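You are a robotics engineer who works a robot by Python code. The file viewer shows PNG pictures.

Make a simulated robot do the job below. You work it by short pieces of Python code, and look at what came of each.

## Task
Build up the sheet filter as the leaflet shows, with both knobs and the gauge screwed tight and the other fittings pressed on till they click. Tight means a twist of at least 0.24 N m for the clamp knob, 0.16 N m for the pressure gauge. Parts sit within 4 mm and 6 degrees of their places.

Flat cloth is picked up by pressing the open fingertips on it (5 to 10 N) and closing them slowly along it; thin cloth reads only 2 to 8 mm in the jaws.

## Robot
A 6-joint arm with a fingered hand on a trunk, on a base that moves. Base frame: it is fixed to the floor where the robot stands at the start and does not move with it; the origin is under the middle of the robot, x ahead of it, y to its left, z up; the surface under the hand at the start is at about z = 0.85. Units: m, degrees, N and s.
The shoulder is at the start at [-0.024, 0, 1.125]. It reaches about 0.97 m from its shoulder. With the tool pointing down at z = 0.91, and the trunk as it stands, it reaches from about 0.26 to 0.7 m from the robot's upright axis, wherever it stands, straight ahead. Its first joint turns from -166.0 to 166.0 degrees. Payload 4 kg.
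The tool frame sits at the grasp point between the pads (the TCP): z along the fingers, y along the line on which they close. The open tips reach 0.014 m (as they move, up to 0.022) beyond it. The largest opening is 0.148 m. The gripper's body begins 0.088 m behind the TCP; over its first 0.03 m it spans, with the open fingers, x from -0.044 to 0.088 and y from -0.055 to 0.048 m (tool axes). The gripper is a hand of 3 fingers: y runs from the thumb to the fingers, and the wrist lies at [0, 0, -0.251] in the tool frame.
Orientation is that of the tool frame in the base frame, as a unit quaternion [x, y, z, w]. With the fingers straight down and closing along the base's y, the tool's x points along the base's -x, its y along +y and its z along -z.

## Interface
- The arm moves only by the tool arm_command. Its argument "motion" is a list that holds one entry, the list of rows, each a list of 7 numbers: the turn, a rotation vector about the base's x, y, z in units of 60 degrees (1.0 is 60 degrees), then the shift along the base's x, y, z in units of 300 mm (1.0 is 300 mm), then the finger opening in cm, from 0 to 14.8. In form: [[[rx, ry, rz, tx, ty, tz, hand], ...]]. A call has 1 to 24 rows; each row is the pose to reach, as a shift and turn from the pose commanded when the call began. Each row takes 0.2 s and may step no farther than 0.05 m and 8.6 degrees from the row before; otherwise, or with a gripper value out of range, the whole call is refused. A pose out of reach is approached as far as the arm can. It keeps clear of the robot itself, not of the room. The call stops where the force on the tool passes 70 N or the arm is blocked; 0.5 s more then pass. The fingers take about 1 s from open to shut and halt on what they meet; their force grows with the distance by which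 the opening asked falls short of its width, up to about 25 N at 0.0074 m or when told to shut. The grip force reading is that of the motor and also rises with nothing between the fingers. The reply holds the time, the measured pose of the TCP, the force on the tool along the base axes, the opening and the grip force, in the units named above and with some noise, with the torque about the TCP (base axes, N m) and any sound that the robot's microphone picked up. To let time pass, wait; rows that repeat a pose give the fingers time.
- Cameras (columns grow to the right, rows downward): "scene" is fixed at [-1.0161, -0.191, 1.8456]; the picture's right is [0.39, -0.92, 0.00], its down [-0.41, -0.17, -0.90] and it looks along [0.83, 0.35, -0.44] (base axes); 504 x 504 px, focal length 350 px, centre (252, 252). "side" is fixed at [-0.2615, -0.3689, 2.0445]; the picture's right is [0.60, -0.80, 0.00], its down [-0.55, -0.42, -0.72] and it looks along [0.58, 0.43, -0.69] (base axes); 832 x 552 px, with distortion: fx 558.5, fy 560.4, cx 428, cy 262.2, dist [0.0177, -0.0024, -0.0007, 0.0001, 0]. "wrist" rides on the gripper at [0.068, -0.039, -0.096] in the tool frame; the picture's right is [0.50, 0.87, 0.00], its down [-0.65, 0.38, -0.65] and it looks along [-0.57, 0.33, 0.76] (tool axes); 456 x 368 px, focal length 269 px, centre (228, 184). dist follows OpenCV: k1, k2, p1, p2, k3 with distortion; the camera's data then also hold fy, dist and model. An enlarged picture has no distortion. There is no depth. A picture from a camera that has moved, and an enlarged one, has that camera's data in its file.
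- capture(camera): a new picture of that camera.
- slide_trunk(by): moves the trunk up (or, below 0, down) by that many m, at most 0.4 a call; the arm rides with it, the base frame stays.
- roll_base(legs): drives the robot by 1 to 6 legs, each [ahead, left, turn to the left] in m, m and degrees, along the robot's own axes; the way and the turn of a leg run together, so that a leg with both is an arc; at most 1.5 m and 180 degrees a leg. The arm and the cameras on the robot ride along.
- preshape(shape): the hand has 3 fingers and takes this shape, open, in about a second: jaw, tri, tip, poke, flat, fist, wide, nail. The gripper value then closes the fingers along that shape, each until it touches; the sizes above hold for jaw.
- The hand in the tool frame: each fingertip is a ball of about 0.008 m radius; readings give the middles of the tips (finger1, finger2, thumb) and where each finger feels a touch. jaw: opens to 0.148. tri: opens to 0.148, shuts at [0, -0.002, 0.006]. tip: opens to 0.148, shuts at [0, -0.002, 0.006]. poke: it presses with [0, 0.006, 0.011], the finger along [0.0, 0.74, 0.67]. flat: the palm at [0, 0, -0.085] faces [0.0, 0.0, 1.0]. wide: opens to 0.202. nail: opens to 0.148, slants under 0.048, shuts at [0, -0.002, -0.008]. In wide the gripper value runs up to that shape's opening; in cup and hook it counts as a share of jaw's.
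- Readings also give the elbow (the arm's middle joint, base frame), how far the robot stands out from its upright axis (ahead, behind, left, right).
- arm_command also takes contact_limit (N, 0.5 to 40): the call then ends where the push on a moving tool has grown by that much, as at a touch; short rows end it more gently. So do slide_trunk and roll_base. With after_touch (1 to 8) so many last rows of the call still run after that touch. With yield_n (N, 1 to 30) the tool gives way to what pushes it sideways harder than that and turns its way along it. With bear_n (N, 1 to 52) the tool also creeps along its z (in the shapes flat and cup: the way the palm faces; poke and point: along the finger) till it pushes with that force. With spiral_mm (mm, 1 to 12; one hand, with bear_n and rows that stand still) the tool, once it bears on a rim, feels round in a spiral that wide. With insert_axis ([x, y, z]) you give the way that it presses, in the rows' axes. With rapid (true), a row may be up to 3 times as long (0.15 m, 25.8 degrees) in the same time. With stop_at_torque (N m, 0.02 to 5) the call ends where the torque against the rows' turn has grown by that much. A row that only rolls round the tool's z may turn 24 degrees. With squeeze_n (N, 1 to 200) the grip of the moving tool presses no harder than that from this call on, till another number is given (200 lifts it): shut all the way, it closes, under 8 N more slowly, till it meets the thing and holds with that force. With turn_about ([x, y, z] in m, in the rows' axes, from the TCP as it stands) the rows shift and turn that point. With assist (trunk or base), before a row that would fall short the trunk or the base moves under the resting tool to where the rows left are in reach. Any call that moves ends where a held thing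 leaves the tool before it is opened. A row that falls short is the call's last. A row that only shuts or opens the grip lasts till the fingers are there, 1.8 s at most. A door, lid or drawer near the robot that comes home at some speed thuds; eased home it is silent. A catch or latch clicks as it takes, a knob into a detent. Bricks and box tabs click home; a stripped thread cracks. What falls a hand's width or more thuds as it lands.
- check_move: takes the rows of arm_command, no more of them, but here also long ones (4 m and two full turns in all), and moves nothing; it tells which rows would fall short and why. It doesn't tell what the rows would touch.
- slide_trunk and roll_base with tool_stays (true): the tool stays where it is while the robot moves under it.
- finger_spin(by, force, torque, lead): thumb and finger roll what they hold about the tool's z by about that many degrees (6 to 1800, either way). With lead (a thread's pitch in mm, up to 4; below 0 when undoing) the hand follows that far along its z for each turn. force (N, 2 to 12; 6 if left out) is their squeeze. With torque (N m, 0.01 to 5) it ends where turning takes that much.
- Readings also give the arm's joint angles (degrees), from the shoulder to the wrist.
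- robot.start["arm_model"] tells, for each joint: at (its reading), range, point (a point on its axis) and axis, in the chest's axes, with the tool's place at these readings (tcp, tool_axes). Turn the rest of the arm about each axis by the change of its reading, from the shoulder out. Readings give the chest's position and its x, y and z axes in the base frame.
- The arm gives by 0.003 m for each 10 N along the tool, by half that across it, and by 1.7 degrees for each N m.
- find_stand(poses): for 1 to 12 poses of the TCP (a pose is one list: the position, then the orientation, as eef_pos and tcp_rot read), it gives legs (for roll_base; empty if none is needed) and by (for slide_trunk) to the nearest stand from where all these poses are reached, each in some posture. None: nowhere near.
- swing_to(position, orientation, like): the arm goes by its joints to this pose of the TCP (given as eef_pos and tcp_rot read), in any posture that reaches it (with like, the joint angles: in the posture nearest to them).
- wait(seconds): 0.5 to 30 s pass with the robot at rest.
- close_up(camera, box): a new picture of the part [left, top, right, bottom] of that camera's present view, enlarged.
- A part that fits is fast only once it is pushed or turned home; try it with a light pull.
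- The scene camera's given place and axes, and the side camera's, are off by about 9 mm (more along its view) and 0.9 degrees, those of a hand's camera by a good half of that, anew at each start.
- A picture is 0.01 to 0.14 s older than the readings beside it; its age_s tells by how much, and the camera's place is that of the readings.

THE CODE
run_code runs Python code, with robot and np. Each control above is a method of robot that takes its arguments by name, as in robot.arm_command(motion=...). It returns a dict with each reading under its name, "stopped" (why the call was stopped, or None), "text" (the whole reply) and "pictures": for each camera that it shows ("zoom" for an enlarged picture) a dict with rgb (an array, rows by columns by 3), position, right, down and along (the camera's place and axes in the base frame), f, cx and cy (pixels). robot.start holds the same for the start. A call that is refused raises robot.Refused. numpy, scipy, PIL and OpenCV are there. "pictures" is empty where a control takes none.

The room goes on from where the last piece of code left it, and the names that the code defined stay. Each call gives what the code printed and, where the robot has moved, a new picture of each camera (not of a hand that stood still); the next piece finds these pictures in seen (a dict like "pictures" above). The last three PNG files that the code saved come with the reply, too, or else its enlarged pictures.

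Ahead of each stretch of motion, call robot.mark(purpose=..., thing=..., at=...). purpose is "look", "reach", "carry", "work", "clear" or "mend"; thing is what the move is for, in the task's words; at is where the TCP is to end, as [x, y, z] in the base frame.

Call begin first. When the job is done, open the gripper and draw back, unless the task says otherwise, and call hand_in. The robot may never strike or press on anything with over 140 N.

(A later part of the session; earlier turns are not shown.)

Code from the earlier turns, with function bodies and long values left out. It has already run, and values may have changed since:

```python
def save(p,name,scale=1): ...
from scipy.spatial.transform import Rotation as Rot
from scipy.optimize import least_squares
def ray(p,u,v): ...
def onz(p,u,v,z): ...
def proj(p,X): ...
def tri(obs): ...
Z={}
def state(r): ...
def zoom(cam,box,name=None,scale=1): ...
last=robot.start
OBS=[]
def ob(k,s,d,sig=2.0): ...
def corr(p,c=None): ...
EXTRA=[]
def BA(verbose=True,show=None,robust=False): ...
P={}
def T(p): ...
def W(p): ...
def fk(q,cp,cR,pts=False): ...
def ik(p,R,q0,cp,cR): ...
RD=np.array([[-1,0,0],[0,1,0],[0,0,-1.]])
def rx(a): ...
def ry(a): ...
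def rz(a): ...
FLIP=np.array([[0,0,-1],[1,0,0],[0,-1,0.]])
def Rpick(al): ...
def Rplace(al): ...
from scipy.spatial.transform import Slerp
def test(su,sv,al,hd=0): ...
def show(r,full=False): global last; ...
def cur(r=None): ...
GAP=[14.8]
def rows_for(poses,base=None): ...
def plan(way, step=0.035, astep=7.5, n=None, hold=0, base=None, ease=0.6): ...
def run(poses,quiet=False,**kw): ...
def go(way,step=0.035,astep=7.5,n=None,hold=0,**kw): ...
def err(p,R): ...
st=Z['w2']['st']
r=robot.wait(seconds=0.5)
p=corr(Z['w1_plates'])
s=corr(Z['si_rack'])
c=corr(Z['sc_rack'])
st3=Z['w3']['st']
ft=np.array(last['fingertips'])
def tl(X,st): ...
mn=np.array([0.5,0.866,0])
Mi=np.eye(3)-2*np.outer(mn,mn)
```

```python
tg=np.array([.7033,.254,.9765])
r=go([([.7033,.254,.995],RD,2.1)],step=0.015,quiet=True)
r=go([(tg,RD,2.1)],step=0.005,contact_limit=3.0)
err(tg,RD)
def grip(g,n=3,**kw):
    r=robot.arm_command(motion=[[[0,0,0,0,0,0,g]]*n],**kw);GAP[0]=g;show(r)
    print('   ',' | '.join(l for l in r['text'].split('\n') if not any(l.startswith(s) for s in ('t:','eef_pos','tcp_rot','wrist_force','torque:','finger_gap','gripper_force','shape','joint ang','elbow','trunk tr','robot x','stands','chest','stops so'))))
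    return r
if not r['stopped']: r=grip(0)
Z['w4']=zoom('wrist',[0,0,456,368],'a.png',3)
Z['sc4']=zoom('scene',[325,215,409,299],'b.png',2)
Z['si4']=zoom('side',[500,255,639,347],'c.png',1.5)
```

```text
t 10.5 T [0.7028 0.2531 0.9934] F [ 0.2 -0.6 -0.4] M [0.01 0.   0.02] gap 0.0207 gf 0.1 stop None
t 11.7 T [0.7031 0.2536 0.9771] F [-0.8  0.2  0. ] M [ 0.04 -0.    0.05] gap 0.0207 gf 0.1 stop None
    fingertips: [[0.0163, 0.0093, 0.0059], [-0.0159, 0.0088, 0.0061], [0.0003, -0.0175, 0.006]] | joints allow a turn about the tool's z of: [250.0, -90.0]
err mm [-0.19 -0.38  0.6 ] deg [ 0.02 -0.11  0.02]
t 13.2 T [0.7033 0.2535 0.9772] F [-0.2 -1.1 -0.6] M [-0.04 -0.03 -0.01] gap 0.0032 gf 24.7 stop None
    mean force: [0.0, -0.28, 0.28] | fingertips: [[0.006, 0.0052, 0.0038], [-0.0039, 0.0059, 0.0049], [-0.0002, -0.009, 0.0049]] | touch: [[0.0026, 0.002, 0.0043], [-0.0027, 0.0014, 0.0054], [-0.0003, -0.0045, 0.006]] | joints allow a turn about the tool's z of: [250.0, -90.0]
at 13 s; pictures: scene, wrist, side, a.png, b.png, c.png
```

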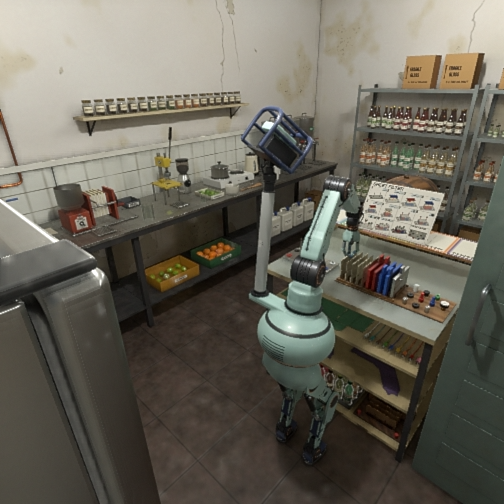

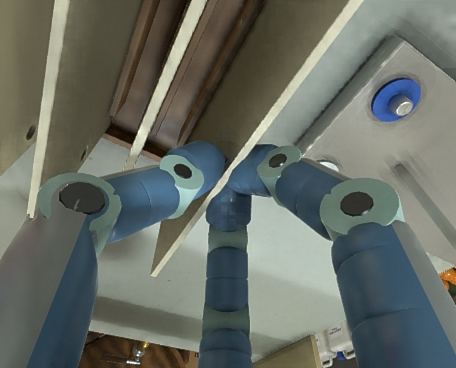

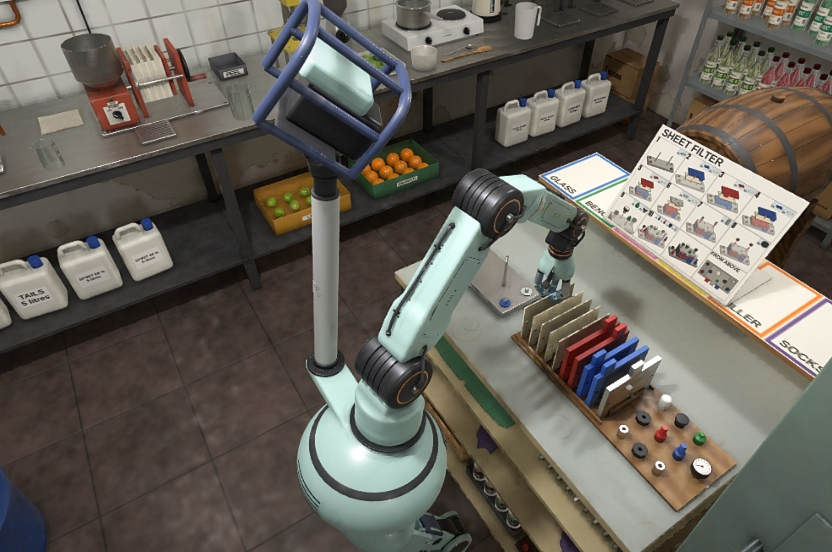

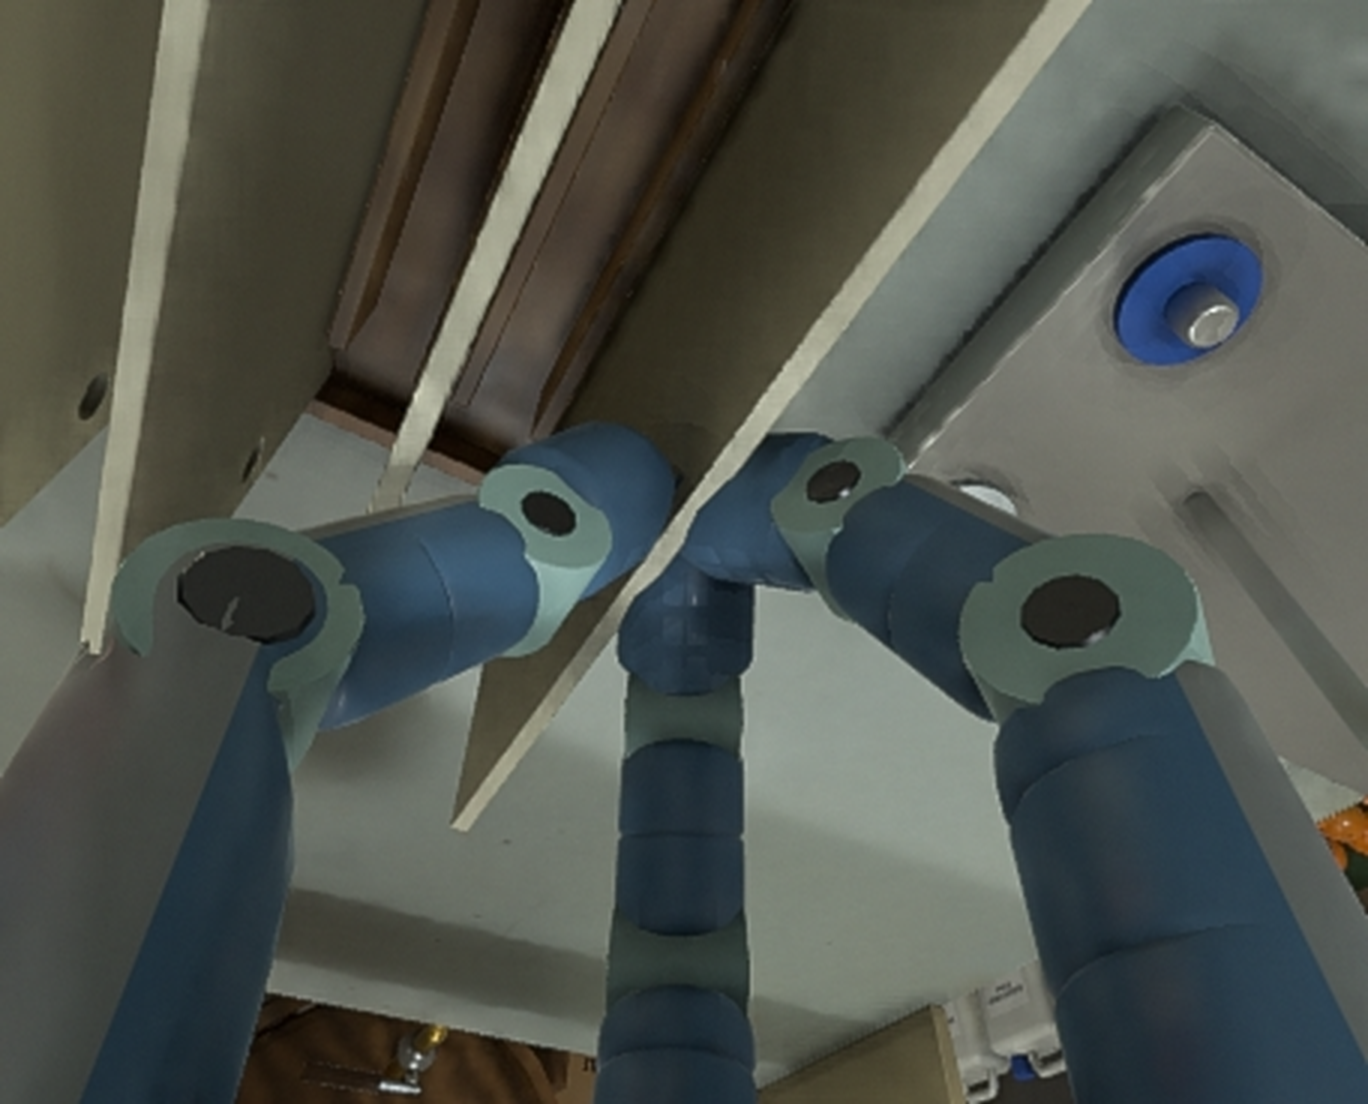

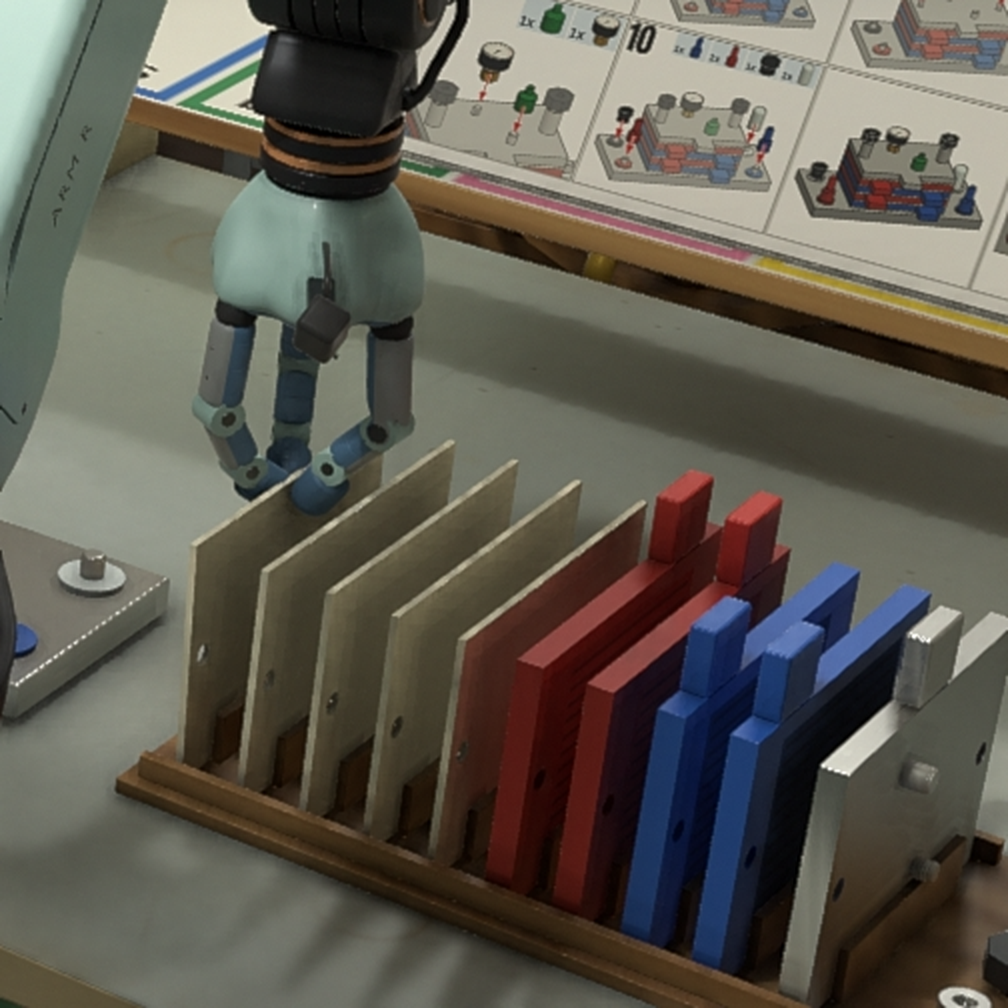

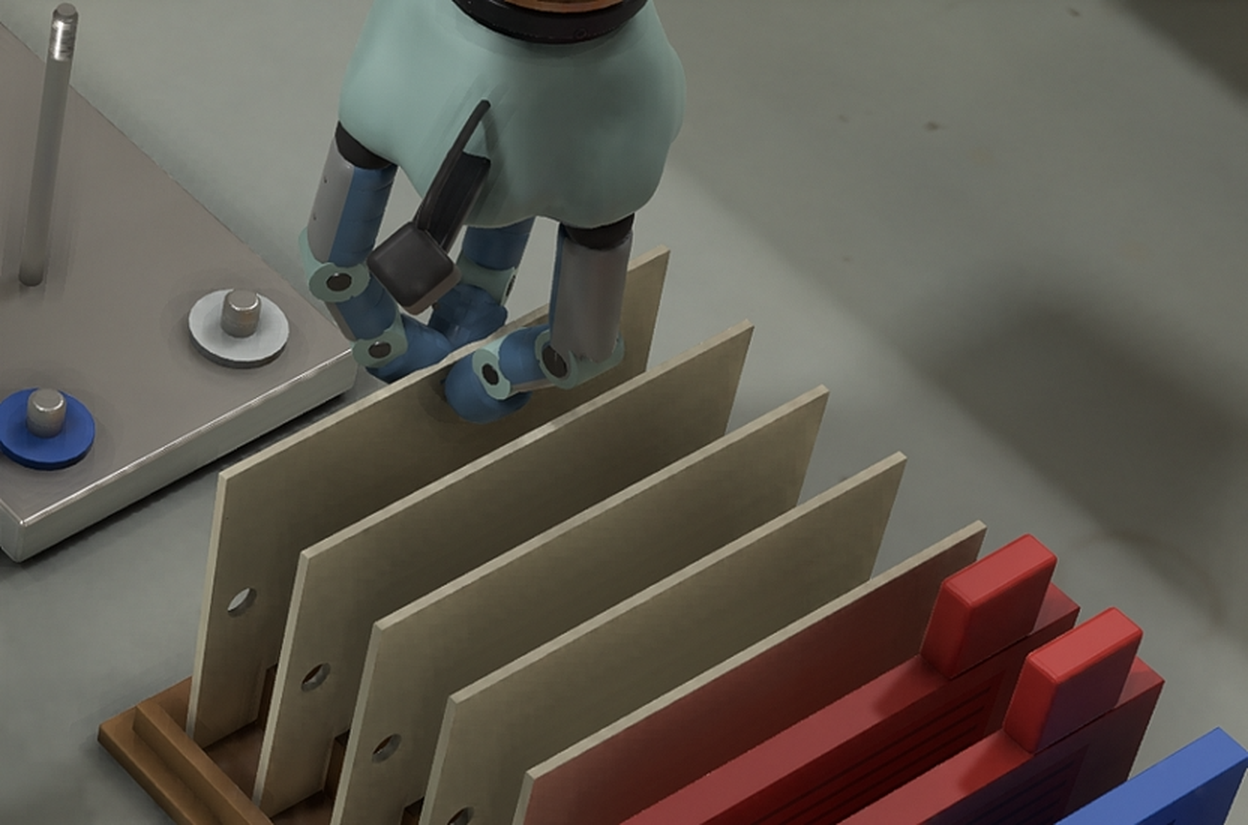

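```python
ob('w4',3,dict(sblue=(1213,325),bFR=(1214,123),footR=(1197,502)),3)
RP=FLIP@RD
def half(s,Ra=RD,Rb=RP): return Slerp([0,1],Rot.from_matrix([Ra,Rb]))(s).as_matrix()
def lowest(poses,xo=0,zo=0):
    C=np.array([[xo+a,0,zo+b] for a in(-.085,.085) for b in (0,.12)])
    return [(np.round(p,3).tolist(),round(float((p+C@R.T)[:,2].min()),3)) for p,R,g in poses]
p0,R0=cur()
way=[([p0[0],p0[1],1.03],RD,0),([p0[0],p0[1],1.115],RD,0),([.665,.33,1.165],half(.4),0),([.61,.47,1.11],half(.9),0),([.595,.495,1.08],RP,0)]
ps=plan(way,hold=1)
for l in lowest(ps): print(l)
robot.mark(purpose='carry',thing='filter sheet',at=W([.637,.496,0.908]).tolist())
lift=[x for x in ps if np.allclose(x[1],RD,atol=0.01) and x[0][2]<1.115]
print(len(ps),len(lift))
print(robot.check_move(motion=[rows_for(ps[:24])])['text'])
```

```text
([0.703, 0.253, 0.991], 0.87)
([0.703, 0.253, 1.022], 0.902)
([0.703, 0.253, 1.057], 0.937)
([0.703, 0.253, 1.094], 0.974)
([0.703, 0.253, 1.116], 0.996)
([0.702, 0.257, 1.128], 1.003)
([0.698, 0.264, 1.139], 1.01)
([0.692, 0.275, 1.148], 1.018)
([0.685, 0.289, 1.155], 1.025)
([0.678, 0.303, 1.161], 1.032)
([0.671, 0.318, 1.164], 1.039)
([0.664, 0.331, 1.165], 1.045)
([0.659, 0.345, 1.164], 1.05)
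([0.653, 0.36, 1.161], 1.056)
([0.647, 0.376, 1.156], 1.061)
([0.641, 0.393, 1.151], 1.065)
([0.635, 0.41, 1.143], 1.07)
([0.628, 0.427, 1.135], 1.074)
([0.622, 0.444, 1.126], 1.078)
([0.615, 0.46, 1.117], 1.083)
([0.607, 0.475, 1.106], 1.086)
([0.599, 0.489, 1.088], 1.082)
([0.595, 0.495, 1.08], 1.08)
([0.595, 0.495, 1.08], 1.08)
24 4
every row is in reach
fingertips at the last pose, as now bent (base frame): [[0.735, 0.242, 1.076], [0.74, 0.252, 1.076], [0.739, 0.247, 1.09]]
at 13 s; pictures: scene, wrist, side
```

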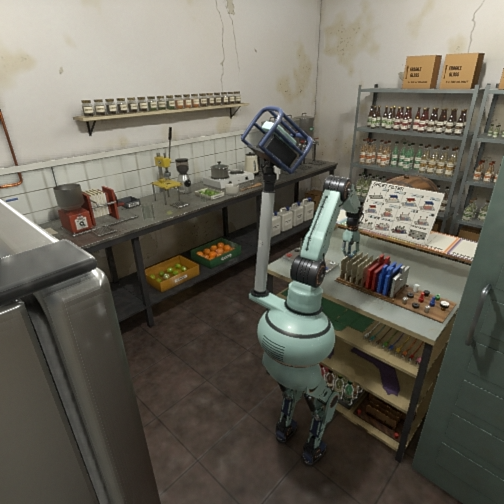

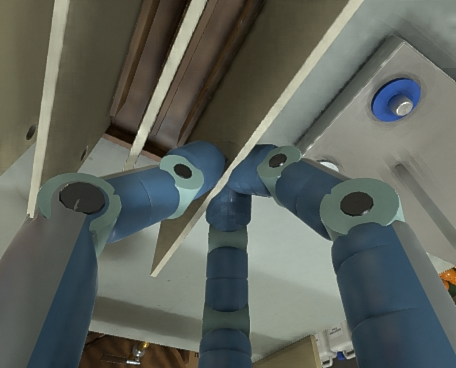

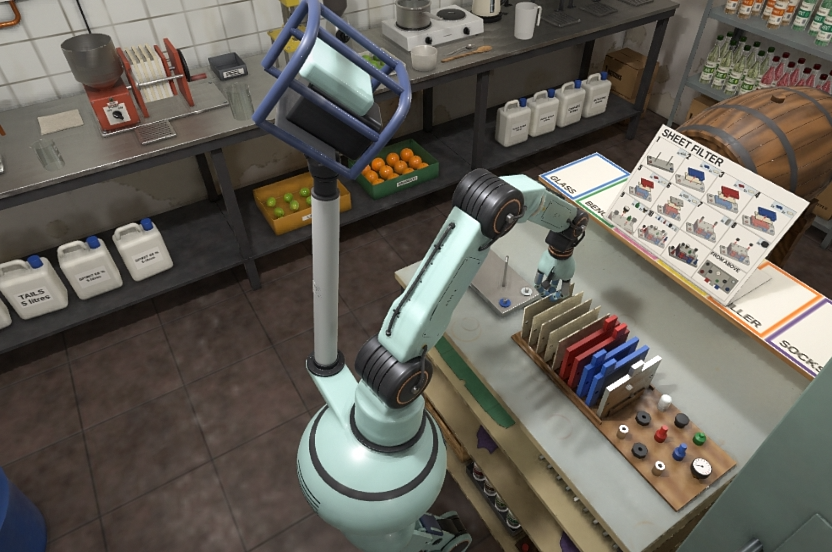

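```python
r=run(ps);err([.595,.495,1.08],RP)
print(r['joint angles'],r['chest position'])
Z['w5']=zoom('wrist',[0,0,456,368],'a.png',3)
Z['sc5']=zoom('scene',[255,200,339,284],'b.png',2)
Z['si5']=zoom('side',[410,190,590,320],'c.png',1.5)
```

```text
t 18.4 T [0.5967 0.4947 1.0828] F [ 0.6 -0.4  0.1] M [-0.03 -0.   -0.01] gap 0.0031 gf 25.2 stop None
    fingertips: [[0.0051, 0.0046, 0.0037], [-0.0037, 0.0044, 0.0051], [0.0009, -0.0076, 0.0048]] | touch: [-, -, [-0.0004, -0.0034, 0.0052]] | joints allow a turn about the tool's z of: [180.0, -150.0]
err mm [ 1.75 -0.29  2.8 ] deg [-0.13  0.09 -0.09]
[-63.3, 31.5, 0.0, 131.8, -117.1, 89.8, -15.1] [0.2093, 0.1011, 1.1301]
at 18 s; pictures: scene, wrist, side, a.png, b.png, c.png
```

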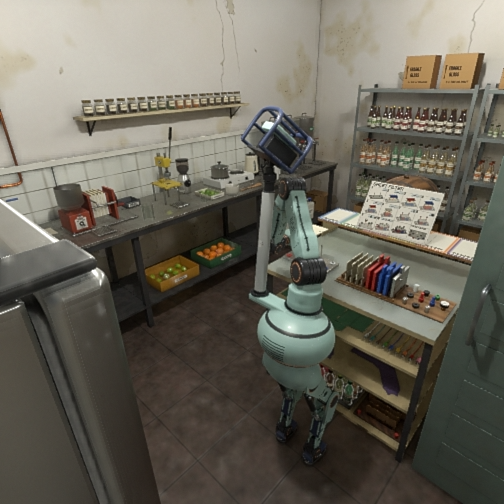

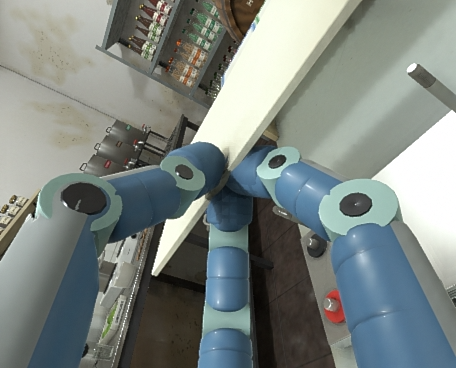

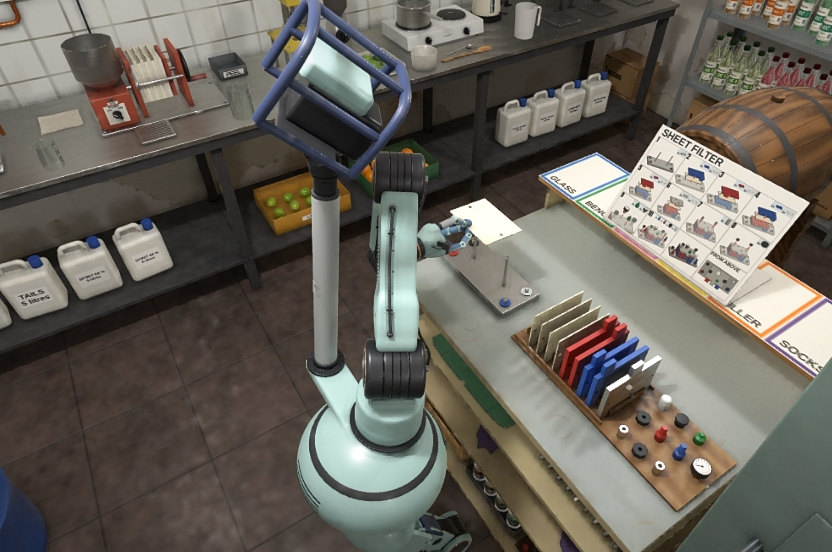

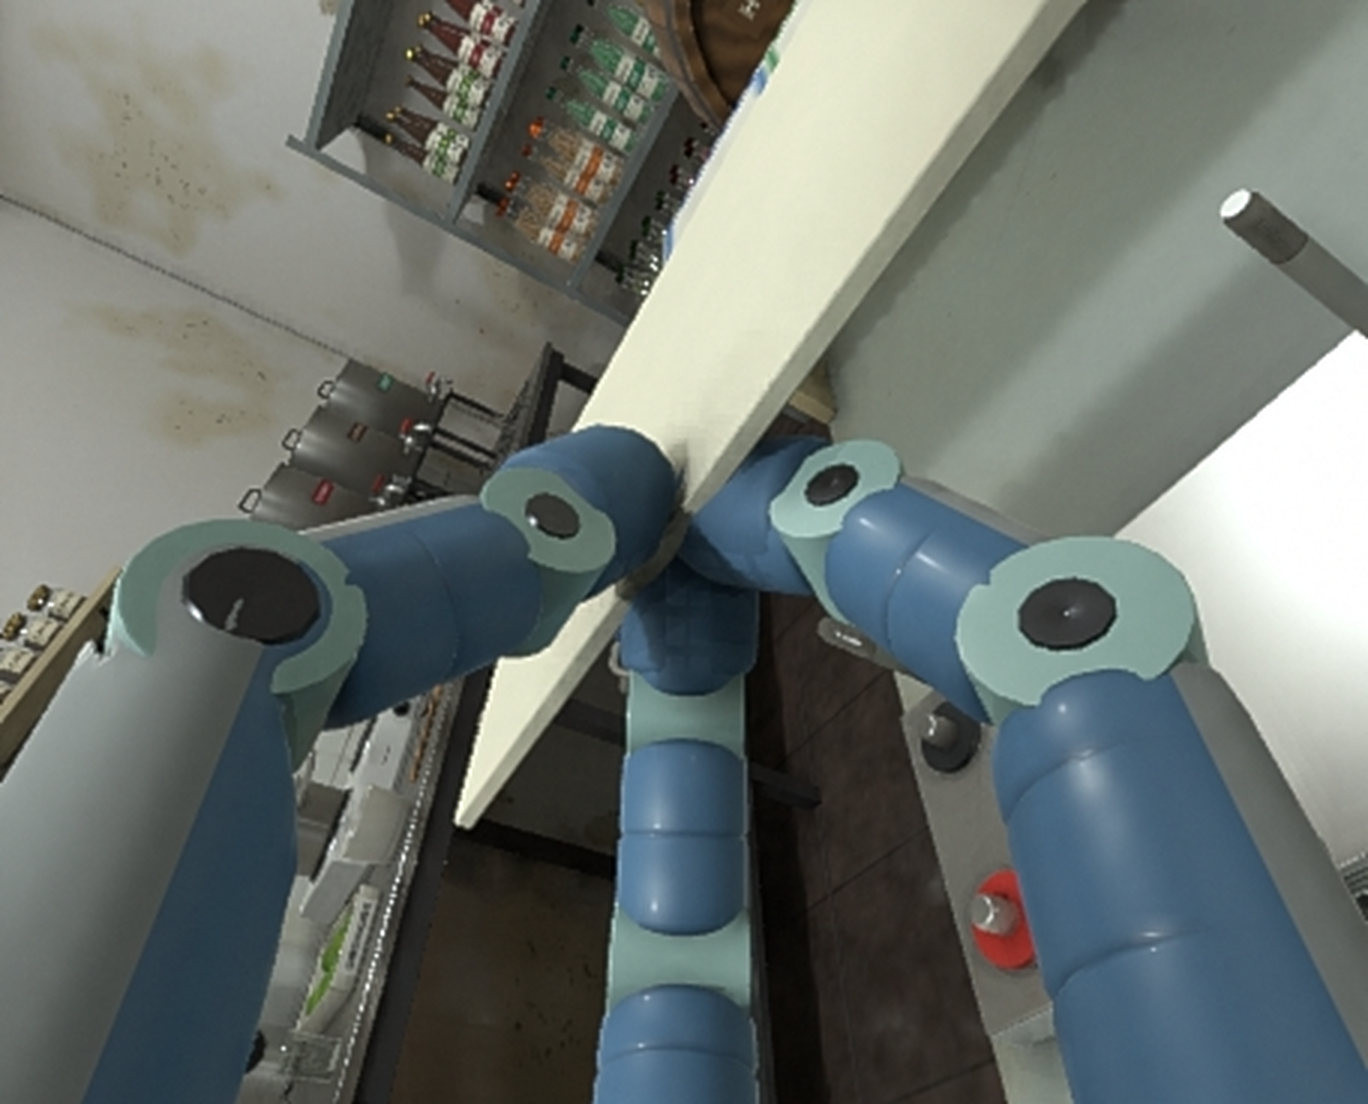

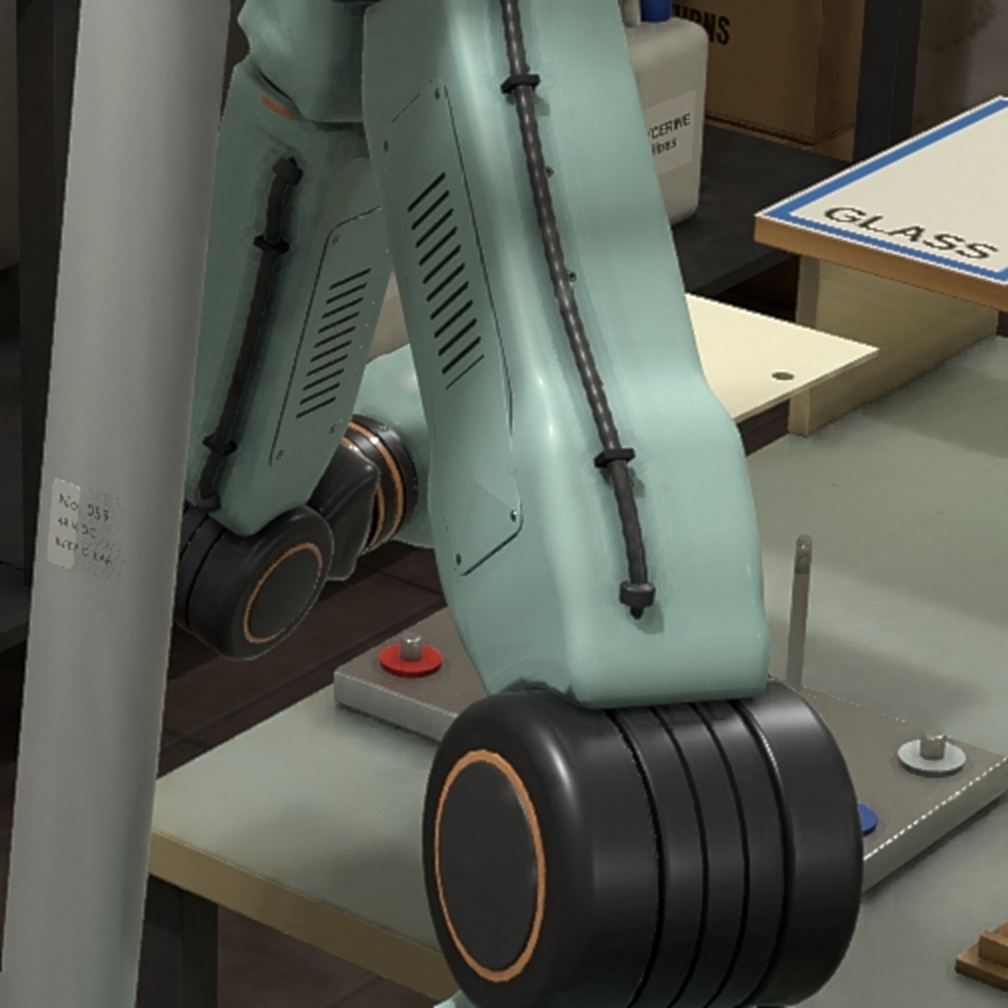

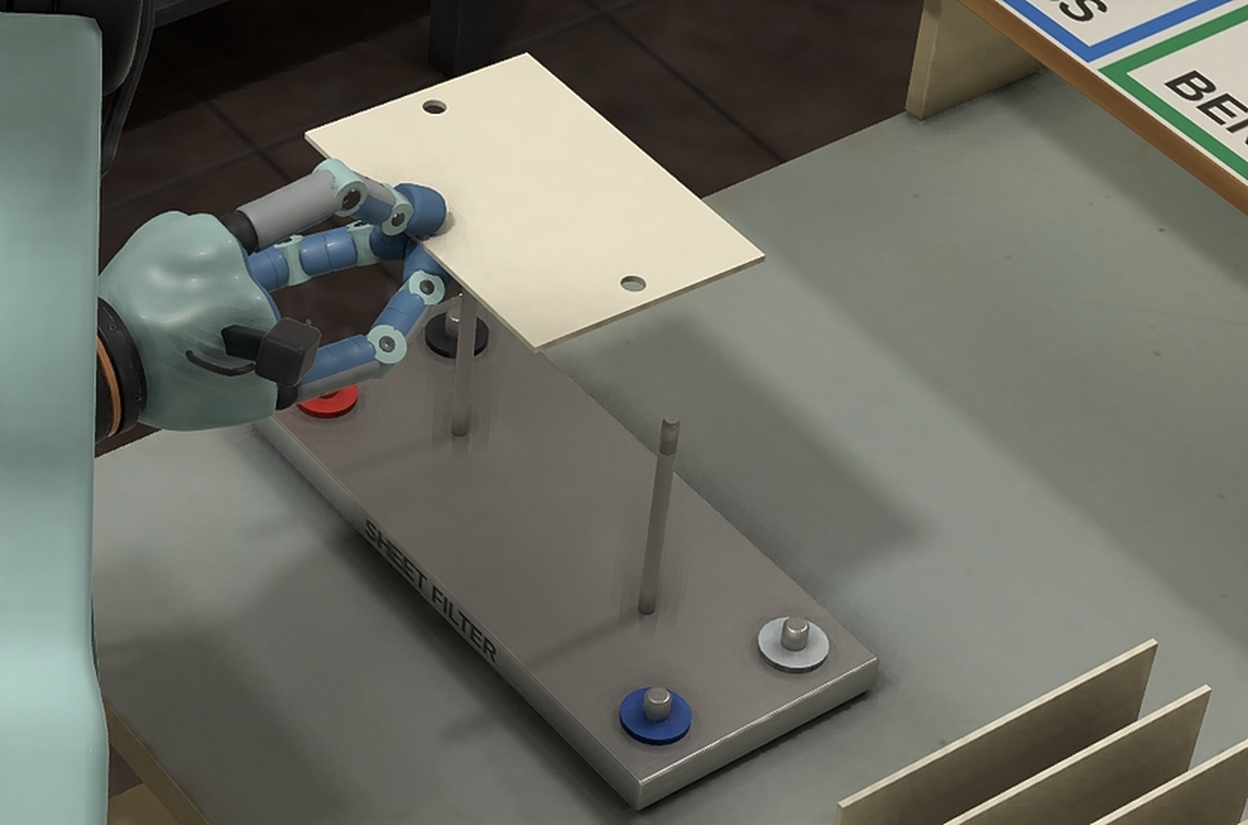

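```python
ob('w5',3,dict(rodR=(1236,203),sred=(986,911),sblack=(929,727),rodL=(829,632)),2.5)
ob('sc5',2,dict(rodR=(804,538),sred=(411,638),swhite=(933,737),bFL=(335,671)),1.5)
ob('si5',1.5,dict(rodR=(671,420),footR=(647,607),footL=(459,429),sblue=(658,694),swhite=(796,624),bFR=(640,782),bBR=(878,659)),1.5)
BA(show=[])
for n in ['S2n','S2f','rodR','rodL','bFR','sblue','sred']: print(n,T(P[n]))
for n in ['tip1','tip2','tipT']: print(n,tl(P[n],st3))
Z['w5b']=zoom('wrist',[370,35,446,96],'a.png',2)
Z['si5b']=zoom('side',[430,190,569,282],'b.png',2)
Z['w5c']=zoom('wrist',[255,195,375,330],'c.png',2.5)
```

```text
side [ 2.1548 -3.4402 12.1122] [0.5954 0.0465 0.1926] sd [1.9 2.3 1.2] [0.08 0.07 0.07]
scene [-0.3303  1.2785 -7.1756] [-0.028  -0.1132  1.2492] sd [2.8 3.  1.7] [0.08 0.08 0.08]
wrist [ 1.7126 -3.7673 18.7791] [ 0.1559  0.1    -0.1081] sd [0.3 0.4 0.9] [0.04 0.04 0.05]
sc2 rms 0.53 []
sc3 rms 0.83 []
sc5 rms 0.51 []
sc_base rms 0.58 []
sc_fit rms 0.45 []
sc_rack rms 0.42 []
si1_base rms 0.44 []
si2 rms 0.40 []
si3 rms 1.03 []
si5 rms 0.43 []
si_base rms 0.72 []
si_fit rms 0.35 []
si_rack rms 0.46 []
w0_base rms 0.95 [('swhite', [0.8, 2.7])]
w0_plates rms 0.49 []
w0_sheets rms 0.40 []
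w1_plates rms 0.53 []
w1_sheets rms 0.71 [('rodR', [0.2, 3.3])]
w2 rms 0.44 []
w3 rms 0.73 []
w4 rms 0.50 []
w5 rms 1.02 []
S2n [0.6184 0.2187 0.9736]
S2f [0.7869 0.2185 0.9736]
rodR [0.6926 0.4228 0.9858]
rodL [0.6906 0.5674 0.9858]
bFR [0.6241 0.3393 0.8683]
sblue [0.6536 0.3669 0.8828]
sred [0.6495 0.6224 0.8828]
tip1 [0.0158 0.0081 0.0082]
tip2 [-0.0166  0.0084  0.0065]
tipT [ 0.0002 -0.0206  0.0086]
at 18 s; pictures: a.png, b.png, c.png
```

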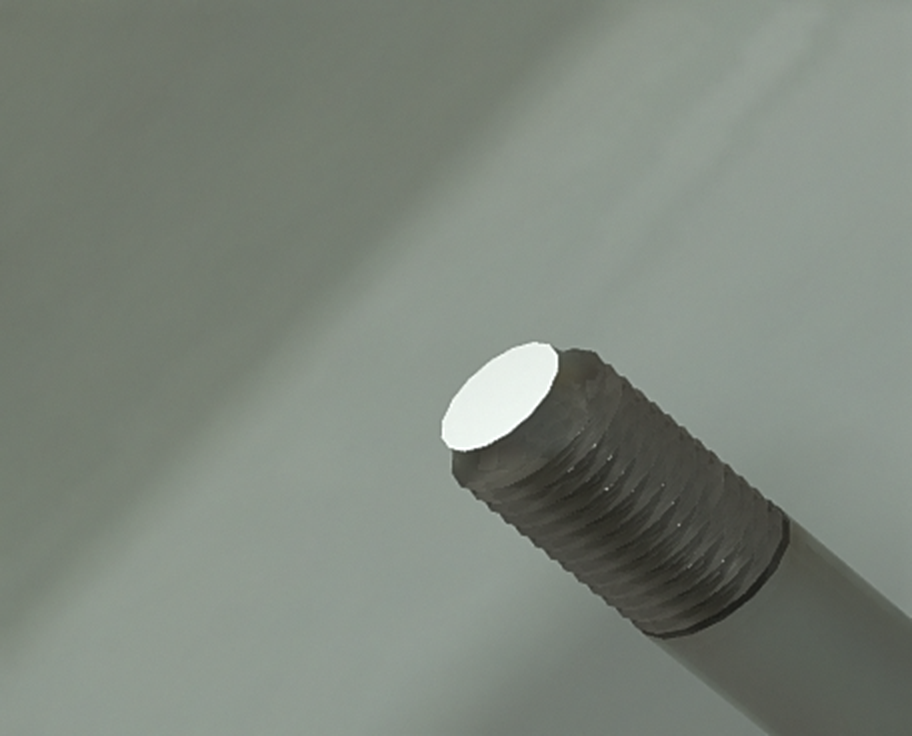

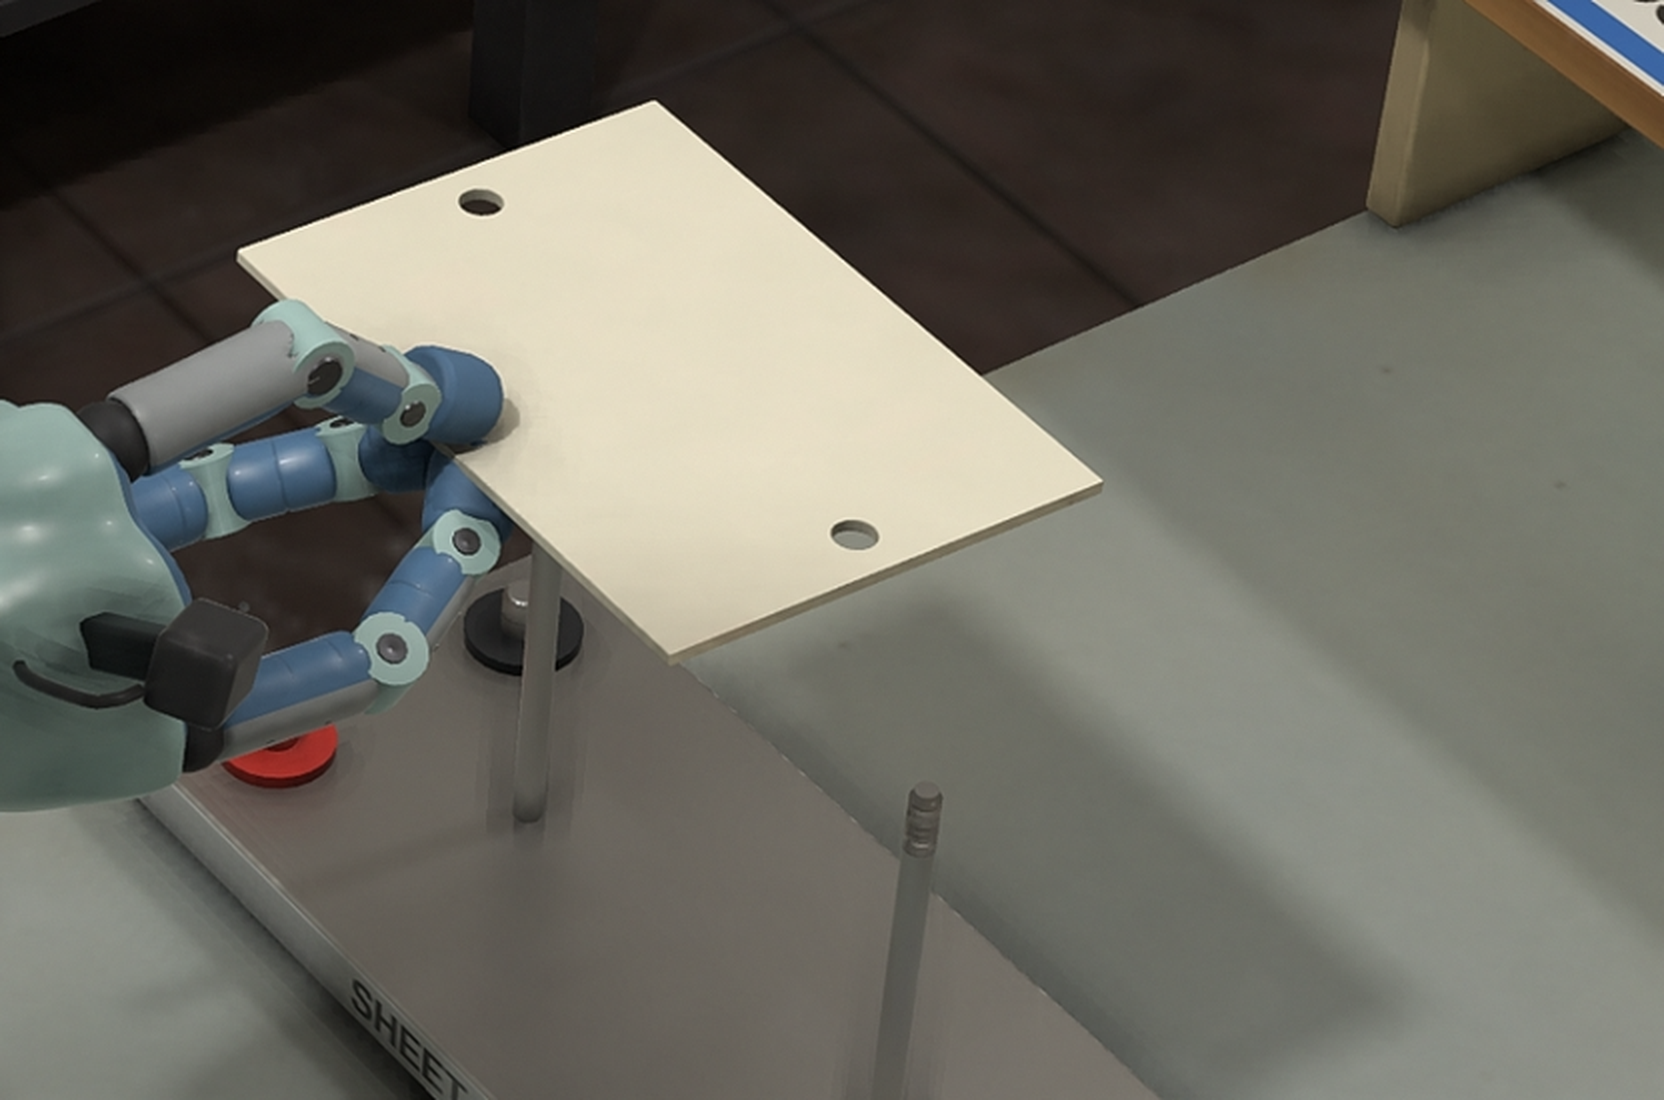

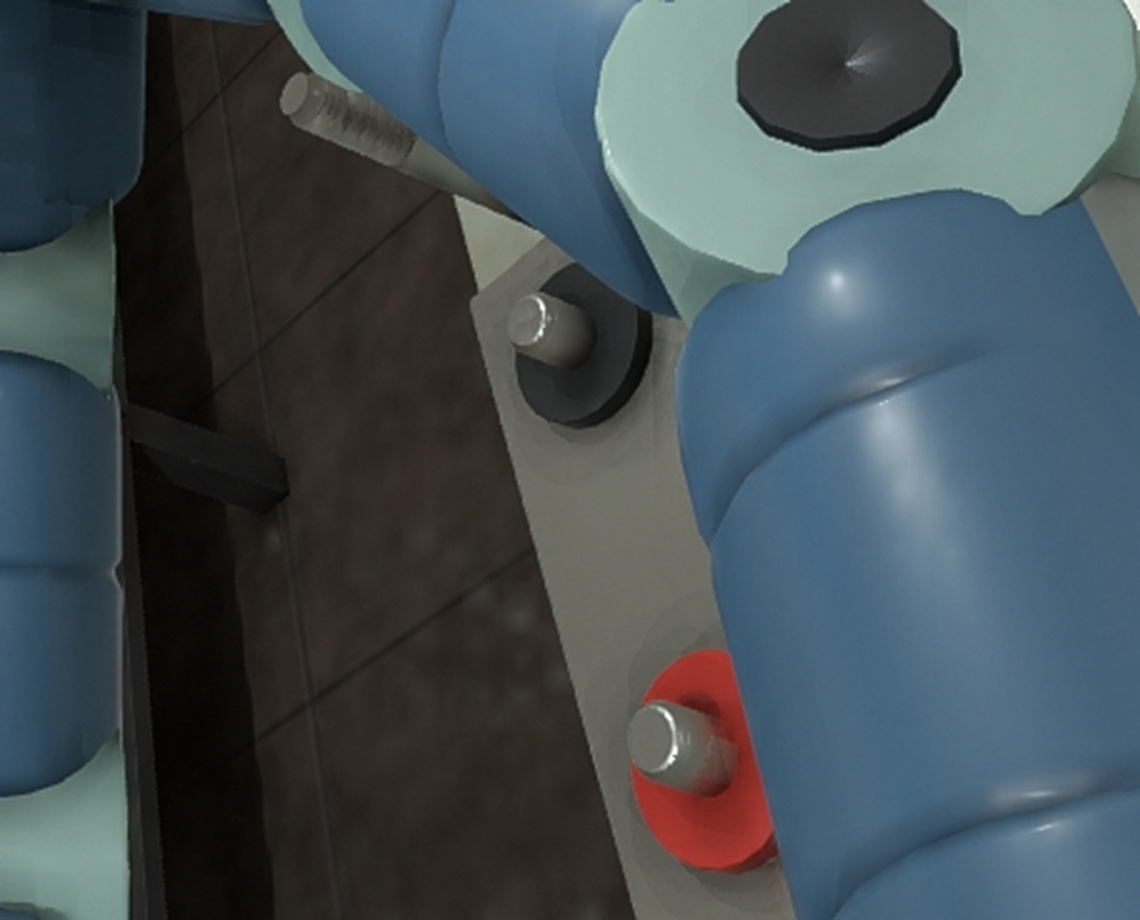

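```python
OBS[:]=[o for o in OBS if o[0]!='w5']
ob('w5b',2,dict(rodR=(500,396)),4)
ob('w5c',2.5,dict(rodL=(293,94),sblack=(526,323),sred=(650,738)),3)
ob('si5b',2,dict(rodR=(926,791),footL=(529,811)),1.5)
BA(show=[],robust=True)
for n in ['rodR','rodL','bFR','sblue','sred']: print(n,T(P[n]))
HA,HB,HH=0.060,0.0845,0.0722
def model(t,HA=None,HB=None,HH=None):
    HA=HA or globals()['HA'];HB=HB or globals()['HB'];HH=HH or globals()['HH']
    M=dict(FL=(-HA,HB,0),FR=(-HA,-HB,0),BL=(HA,HB,0),BR=(HA,-HB,0),hL=(0,HH,0),hR=(0,-HH,0))
    M.update({k+'b':(v[0],v[1],-t) for k,v in list(M.items())})
    return {k:np.array(v,float) for k,v in M.items()}
def fitplate(obs,t,x0=None,free=False,prior=None):
    # obs: (pic,scale,name or 'A-B' for a point on that edge,u,v,sigma); pose in bench frame
    if x0 is None: x0=np.r_[cur()[0]+[.058,0,.003],0,0,0]
    if free: x0=np.r_[x0,HA,HB,HH]
    C={id(o[0]):corr(o[0]) for o in obs}
    def f(x):
        M=model(t,*x[6:]);R=Rot.from_rotvec(x[3:6]).as_matrix();res=[]
        w=lambda n:W(x[:3]+R@M[n])
        for p,s,n,u,v,sg in obs:
            c=C[id(p)];q=np.array([u,v])/s
            if '-' in n:
                a,b=n.split('-');A,B=w(a),w(b);o,d=ray(c,*q);nn=np.cross(A-o,B-o);nn/=np.linalg.norm(nn)
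                res.append([nn@d*c['f']*s/sg/(d@c['along'])])
            else: res.append((proj(c,w(n))[0]-q)*s/sg)
        if prior is not None: res.append((x[:6]-x0[:6])/prior)
        return np.concatenate(res)
    s=least_squares(f,x0,x_scale=0.01,method='lm');sd=np.sqrt(np.diag(np.linalg.pinv(s.jac.T@s.jac)))
    print('pose',s.x[:3],np.degrees(s.x[3:6]),s.x[6:],'sd',np.round(sd[:3]*1000,2),np.round(np.degrees(sd[3:6]),2));print('res',np.round(s.fun,1))
    return s.x
a,b,c=Z['si5b'],Z['sc5'],Z['w5']
o5=[(a,2,'FL',237,250,1.5),(a,2,'BL',654,100,1.5),(a,2,'BR',1102,483,1.5),(a,2,'FR',671,656,1.5),(a,2,'hL',480.5,202,1),(a,2,'hR',854.5,534.5,1),
 (b,2,'BR',879,349,1.5),(b,2,'hR',783,376,1),(c,3,'FL',455,822,3),(c,3,'FLb',468,829,3),(c,3,'FLb-FRb',1087,0,3),(c,3,'BL-BR',800,0,4),(c,3,'BL-BR',600,380,4)]
x5=fitplate(o5,.003,free=True)
print(cur())
```

```text
side [ 2.1123 -2.9476 11.5656] [0.6232 0.0343 0.1662] sd [1.8 2.2 1.2] [0.08 0.07 0.07]
scene [ 0.3315  1.5239 -7.786 ] [-0.0076 -0.1404  1.2386] sd [2.7 3.  1.6] [0.08 0.07 0.08]
wrist [ 1.8817 -3.6131 18.0668] [ 0.144   0.1155 -0.141 ] sd [0.3 0.3 0.8] [0.04 0.04 0.05]
sc2 rms 0.53 []
sc3 rms 0.62 []
sc5 rms 0.50 []
sc_base rms 0.56 []
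sc_fit rms 0.45 []
sc_rack rms 0.42 []
si1_base rms 0.42 []
si2 rms 0.40 []
si3 rms 0.75 []
si5 rms 0.49 []
si5b rms 0.47 []
si_base rms 0.72 []
si_fit rms 0.35 []
si_rack rms 0.46 []
w0_base rms 0.95 [('swhite', [0.8, 2.8])]
w0_plates rms 0.49 []
w0_sheets rms 0.40 []
w1_plates rms 0.53 []
w1_sheets rms 0.76 [('rodR', [0.5, 3.6])]
w2 rms 0.43 []
w3 rms 0.45 []
w4 rms 0.55 []
w5b rms 0.30 []
w5c rms 0.31 []
rodR [0.6919 0.4225 0.9869]
rodL [0.69   0.5669 0.9869]
bFR [0.6237 0.3391 0.8692]
sblue [0.6531 0.3668 0.8835]
sred [0.649  0.6228 0.8835]
pose [0.6584 0.4911 1.0818] [-0.7649  1.5075 -0.6529] [0.0593 0.0851 0.0719] sd [0.32 0.37 0.33] [0.2  0.21 0.19]
res [ 0.2  0.1 -0.4 -0.5  0.6 -0.9 -0.3  0.2 -0.   0.1 -0.7  0.6  0.3 -0.   0.3  0.2 -0.   0.1  0.6 -0.7  0.8 -2.   0.5]
(array([0.5967, 0.4947, 1.0828]), array([[-0.0016, -0.0016,  1.    ],
       [-1.    , -0.0023, -0.0016],
       [ 0.0023, -1.    , -0.0016]]))
at 18 s; pictures: none, as the robot has not moved
```

```python
def camA(p):
    A=np.stack([p['right'],p['down'],p['along']],1);U,_,Vt=np.linalg.svd(A);return U@Vt
for k in ['w0_base','w1_sheets','w2','w3','w4','w5','w5b','w5c']:
    p=Z[k];st=p['st'];print(k,st['R'].T@(p['position']-st['pos']),Rot.from_matrix(st['R'].T@camA(p)).as_rotvec(degrees=True),p['position'],p['age_s'])
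for i in range(3):
    p=robot.capture(camera='wrist');print(p.keys(),p['pictures']['wrist']['position'],p['pictures']['wrist']['along'])
c=corr(Z['si5b']);print('thumb contact',T(onz(c,503/2,415/2,1.0833)))
```

```text
w0_base [ 0.0685 -0.0401 -0.0985] [-36.9465 -21.3972  57.4927] [ 0.3546 -0.1814  1.2507] 0.121
w1_sheets [ 0.0682 -0.039  -0.0955] [-36.9869 -21.2567  57.3481] [ 0.5285 -0.2118  1.2486] 0.137
w2 [ 0.0676 -0.0411 -0.0966] [-37.1157 -21.3056  57.2417] [ 0.6668 -0.0321  1.1168] 0.113
w3 [ 0.0675 -0.0411 -0.0965] [-37.1357 -21.3074  57.248 ] [ 0.6668 -0.0321  1.1169] 0.125
w4 [ 0.0673 -0.0402 -0.0972] [-37.0842 -21.3856  57.4314] [ 0.67   -0.0288  1.0743] 0.124
w5 [ 0.0679 -0.0386 -0.0965] [-37.0809 -21.1927  57.4085] [0.62   0.2194 1.1217] 0.11
w5b [ 0.0679 -0.0386 -0.0965] [-37.0809 -21.1927  57.4085] [0.62   0.2194 1.1217] 0.11
w5c [ 0.0679 -0.0386 -0.0965] [-37.0809 -21.1927  57.4085] [0.62   0.2194 1.1217] 0.11
dict_keys(['stopped', 'text', 'taken', 'pictures']) [0.62   0.2194 1.1217] [ 0.9083  0.2546 -0.3317]
dict_keys(['stopped', 'text', 'taken', 'pictures']) [0.62   0.2194 1.1217] [ 0.9083  0.2546 -0.3317]
dict_keys(['stopped', 'text', 'taken', 'pictures']) [0.62   0.2194 1.1217] [ 0.9083  0.2546 -0.3317]
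thumb contact [0.6162 0.4939 1.0833]
at 18 s; pictures: none, as the robot has not moved
```

```python
HB,HH,HA=0.085,0.072,0.060
x5=fitplate(o5,.003)
def rods():
    a,b=T(P['rodL']),T(P['rodR']);return (a+b)/2,np.degrees(np.arctan2(b[0]-a[0],a[1]-b[1]))
def tcp_for(x,ztop,pitch=0):
    # TCP pose that puts the held plate (pose x now) level over the rods with its top face at ztop
    p,R=cur();m,yaw=rods();dR=rz(yaw)@ry(pitch)@Rot.from_rotvec(x[3:6]).as_matrix().T
    return np.array([m[0],m[1],ztop])+dR@(p-x[:3]),dR@R
print(rods())
p,R=tcp_for(x5,0.997);print(p)
r=go([(p+[-.004,0,.025],R,0),(p,R,0)],step=0.022,hold=2);err(p,R)
def look(k,sb=[425,205,564,297],cb=[272,212,356,296]):
    Z['w'+k]=zoom('wrist',[0,0,456,368],'a.png',3)
    Z['sc'+k]=zoom('scene',cb,'b.png',2)
    Z['si'+k]=zoom('side',sb,'c.png',2)
look('6')
```

```text
pose [0.6587 0.4914 1.0815] [-0.7329  1.8305 -0.5549] [] sd [0.3  0.34 0.3 ] [0.1  0.16 0.1 ]
res [-1.1  0.1  0.9 -0.3  2.  -1.2 -1.3 -0.1 -0.3 -0.1  0.1  0.5  0.5  0.3  0.3  0.5 -0.4  0.9  0.2  0.1  0.5 -2.6  0. ]
(array([0.6909, 0.4947, 0.9869]), np.float64(0.7439141353068172))
[0.6289 0.4966 0.9964]
t 19.8 T [0.6276 0.4975 0.9943] F [-0.6  0.2 -0.4] M [-0.01 -0.    0.  ] gap 0.0031 gf 25.3 stop None
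    mean force: [-0.13, 0.16, 0.11] | fingertips: [[0.0051, 0.0046, 0.0037], [-0.0037, 0.0044, 0.0051], [0.0009, -0.0076, 0.0048]] | touch: [-, -, [0.0001, -0.0044, 0.0046]] | joints allow a turn about the tool's z of: [170.0, -160.0]
err mm [-1.25  0.86 -2.07] deg [ 0.22  0.38 -0.12]
at 20 s; pictures: scene, wrist, side, a.png, b.png, c.png
```

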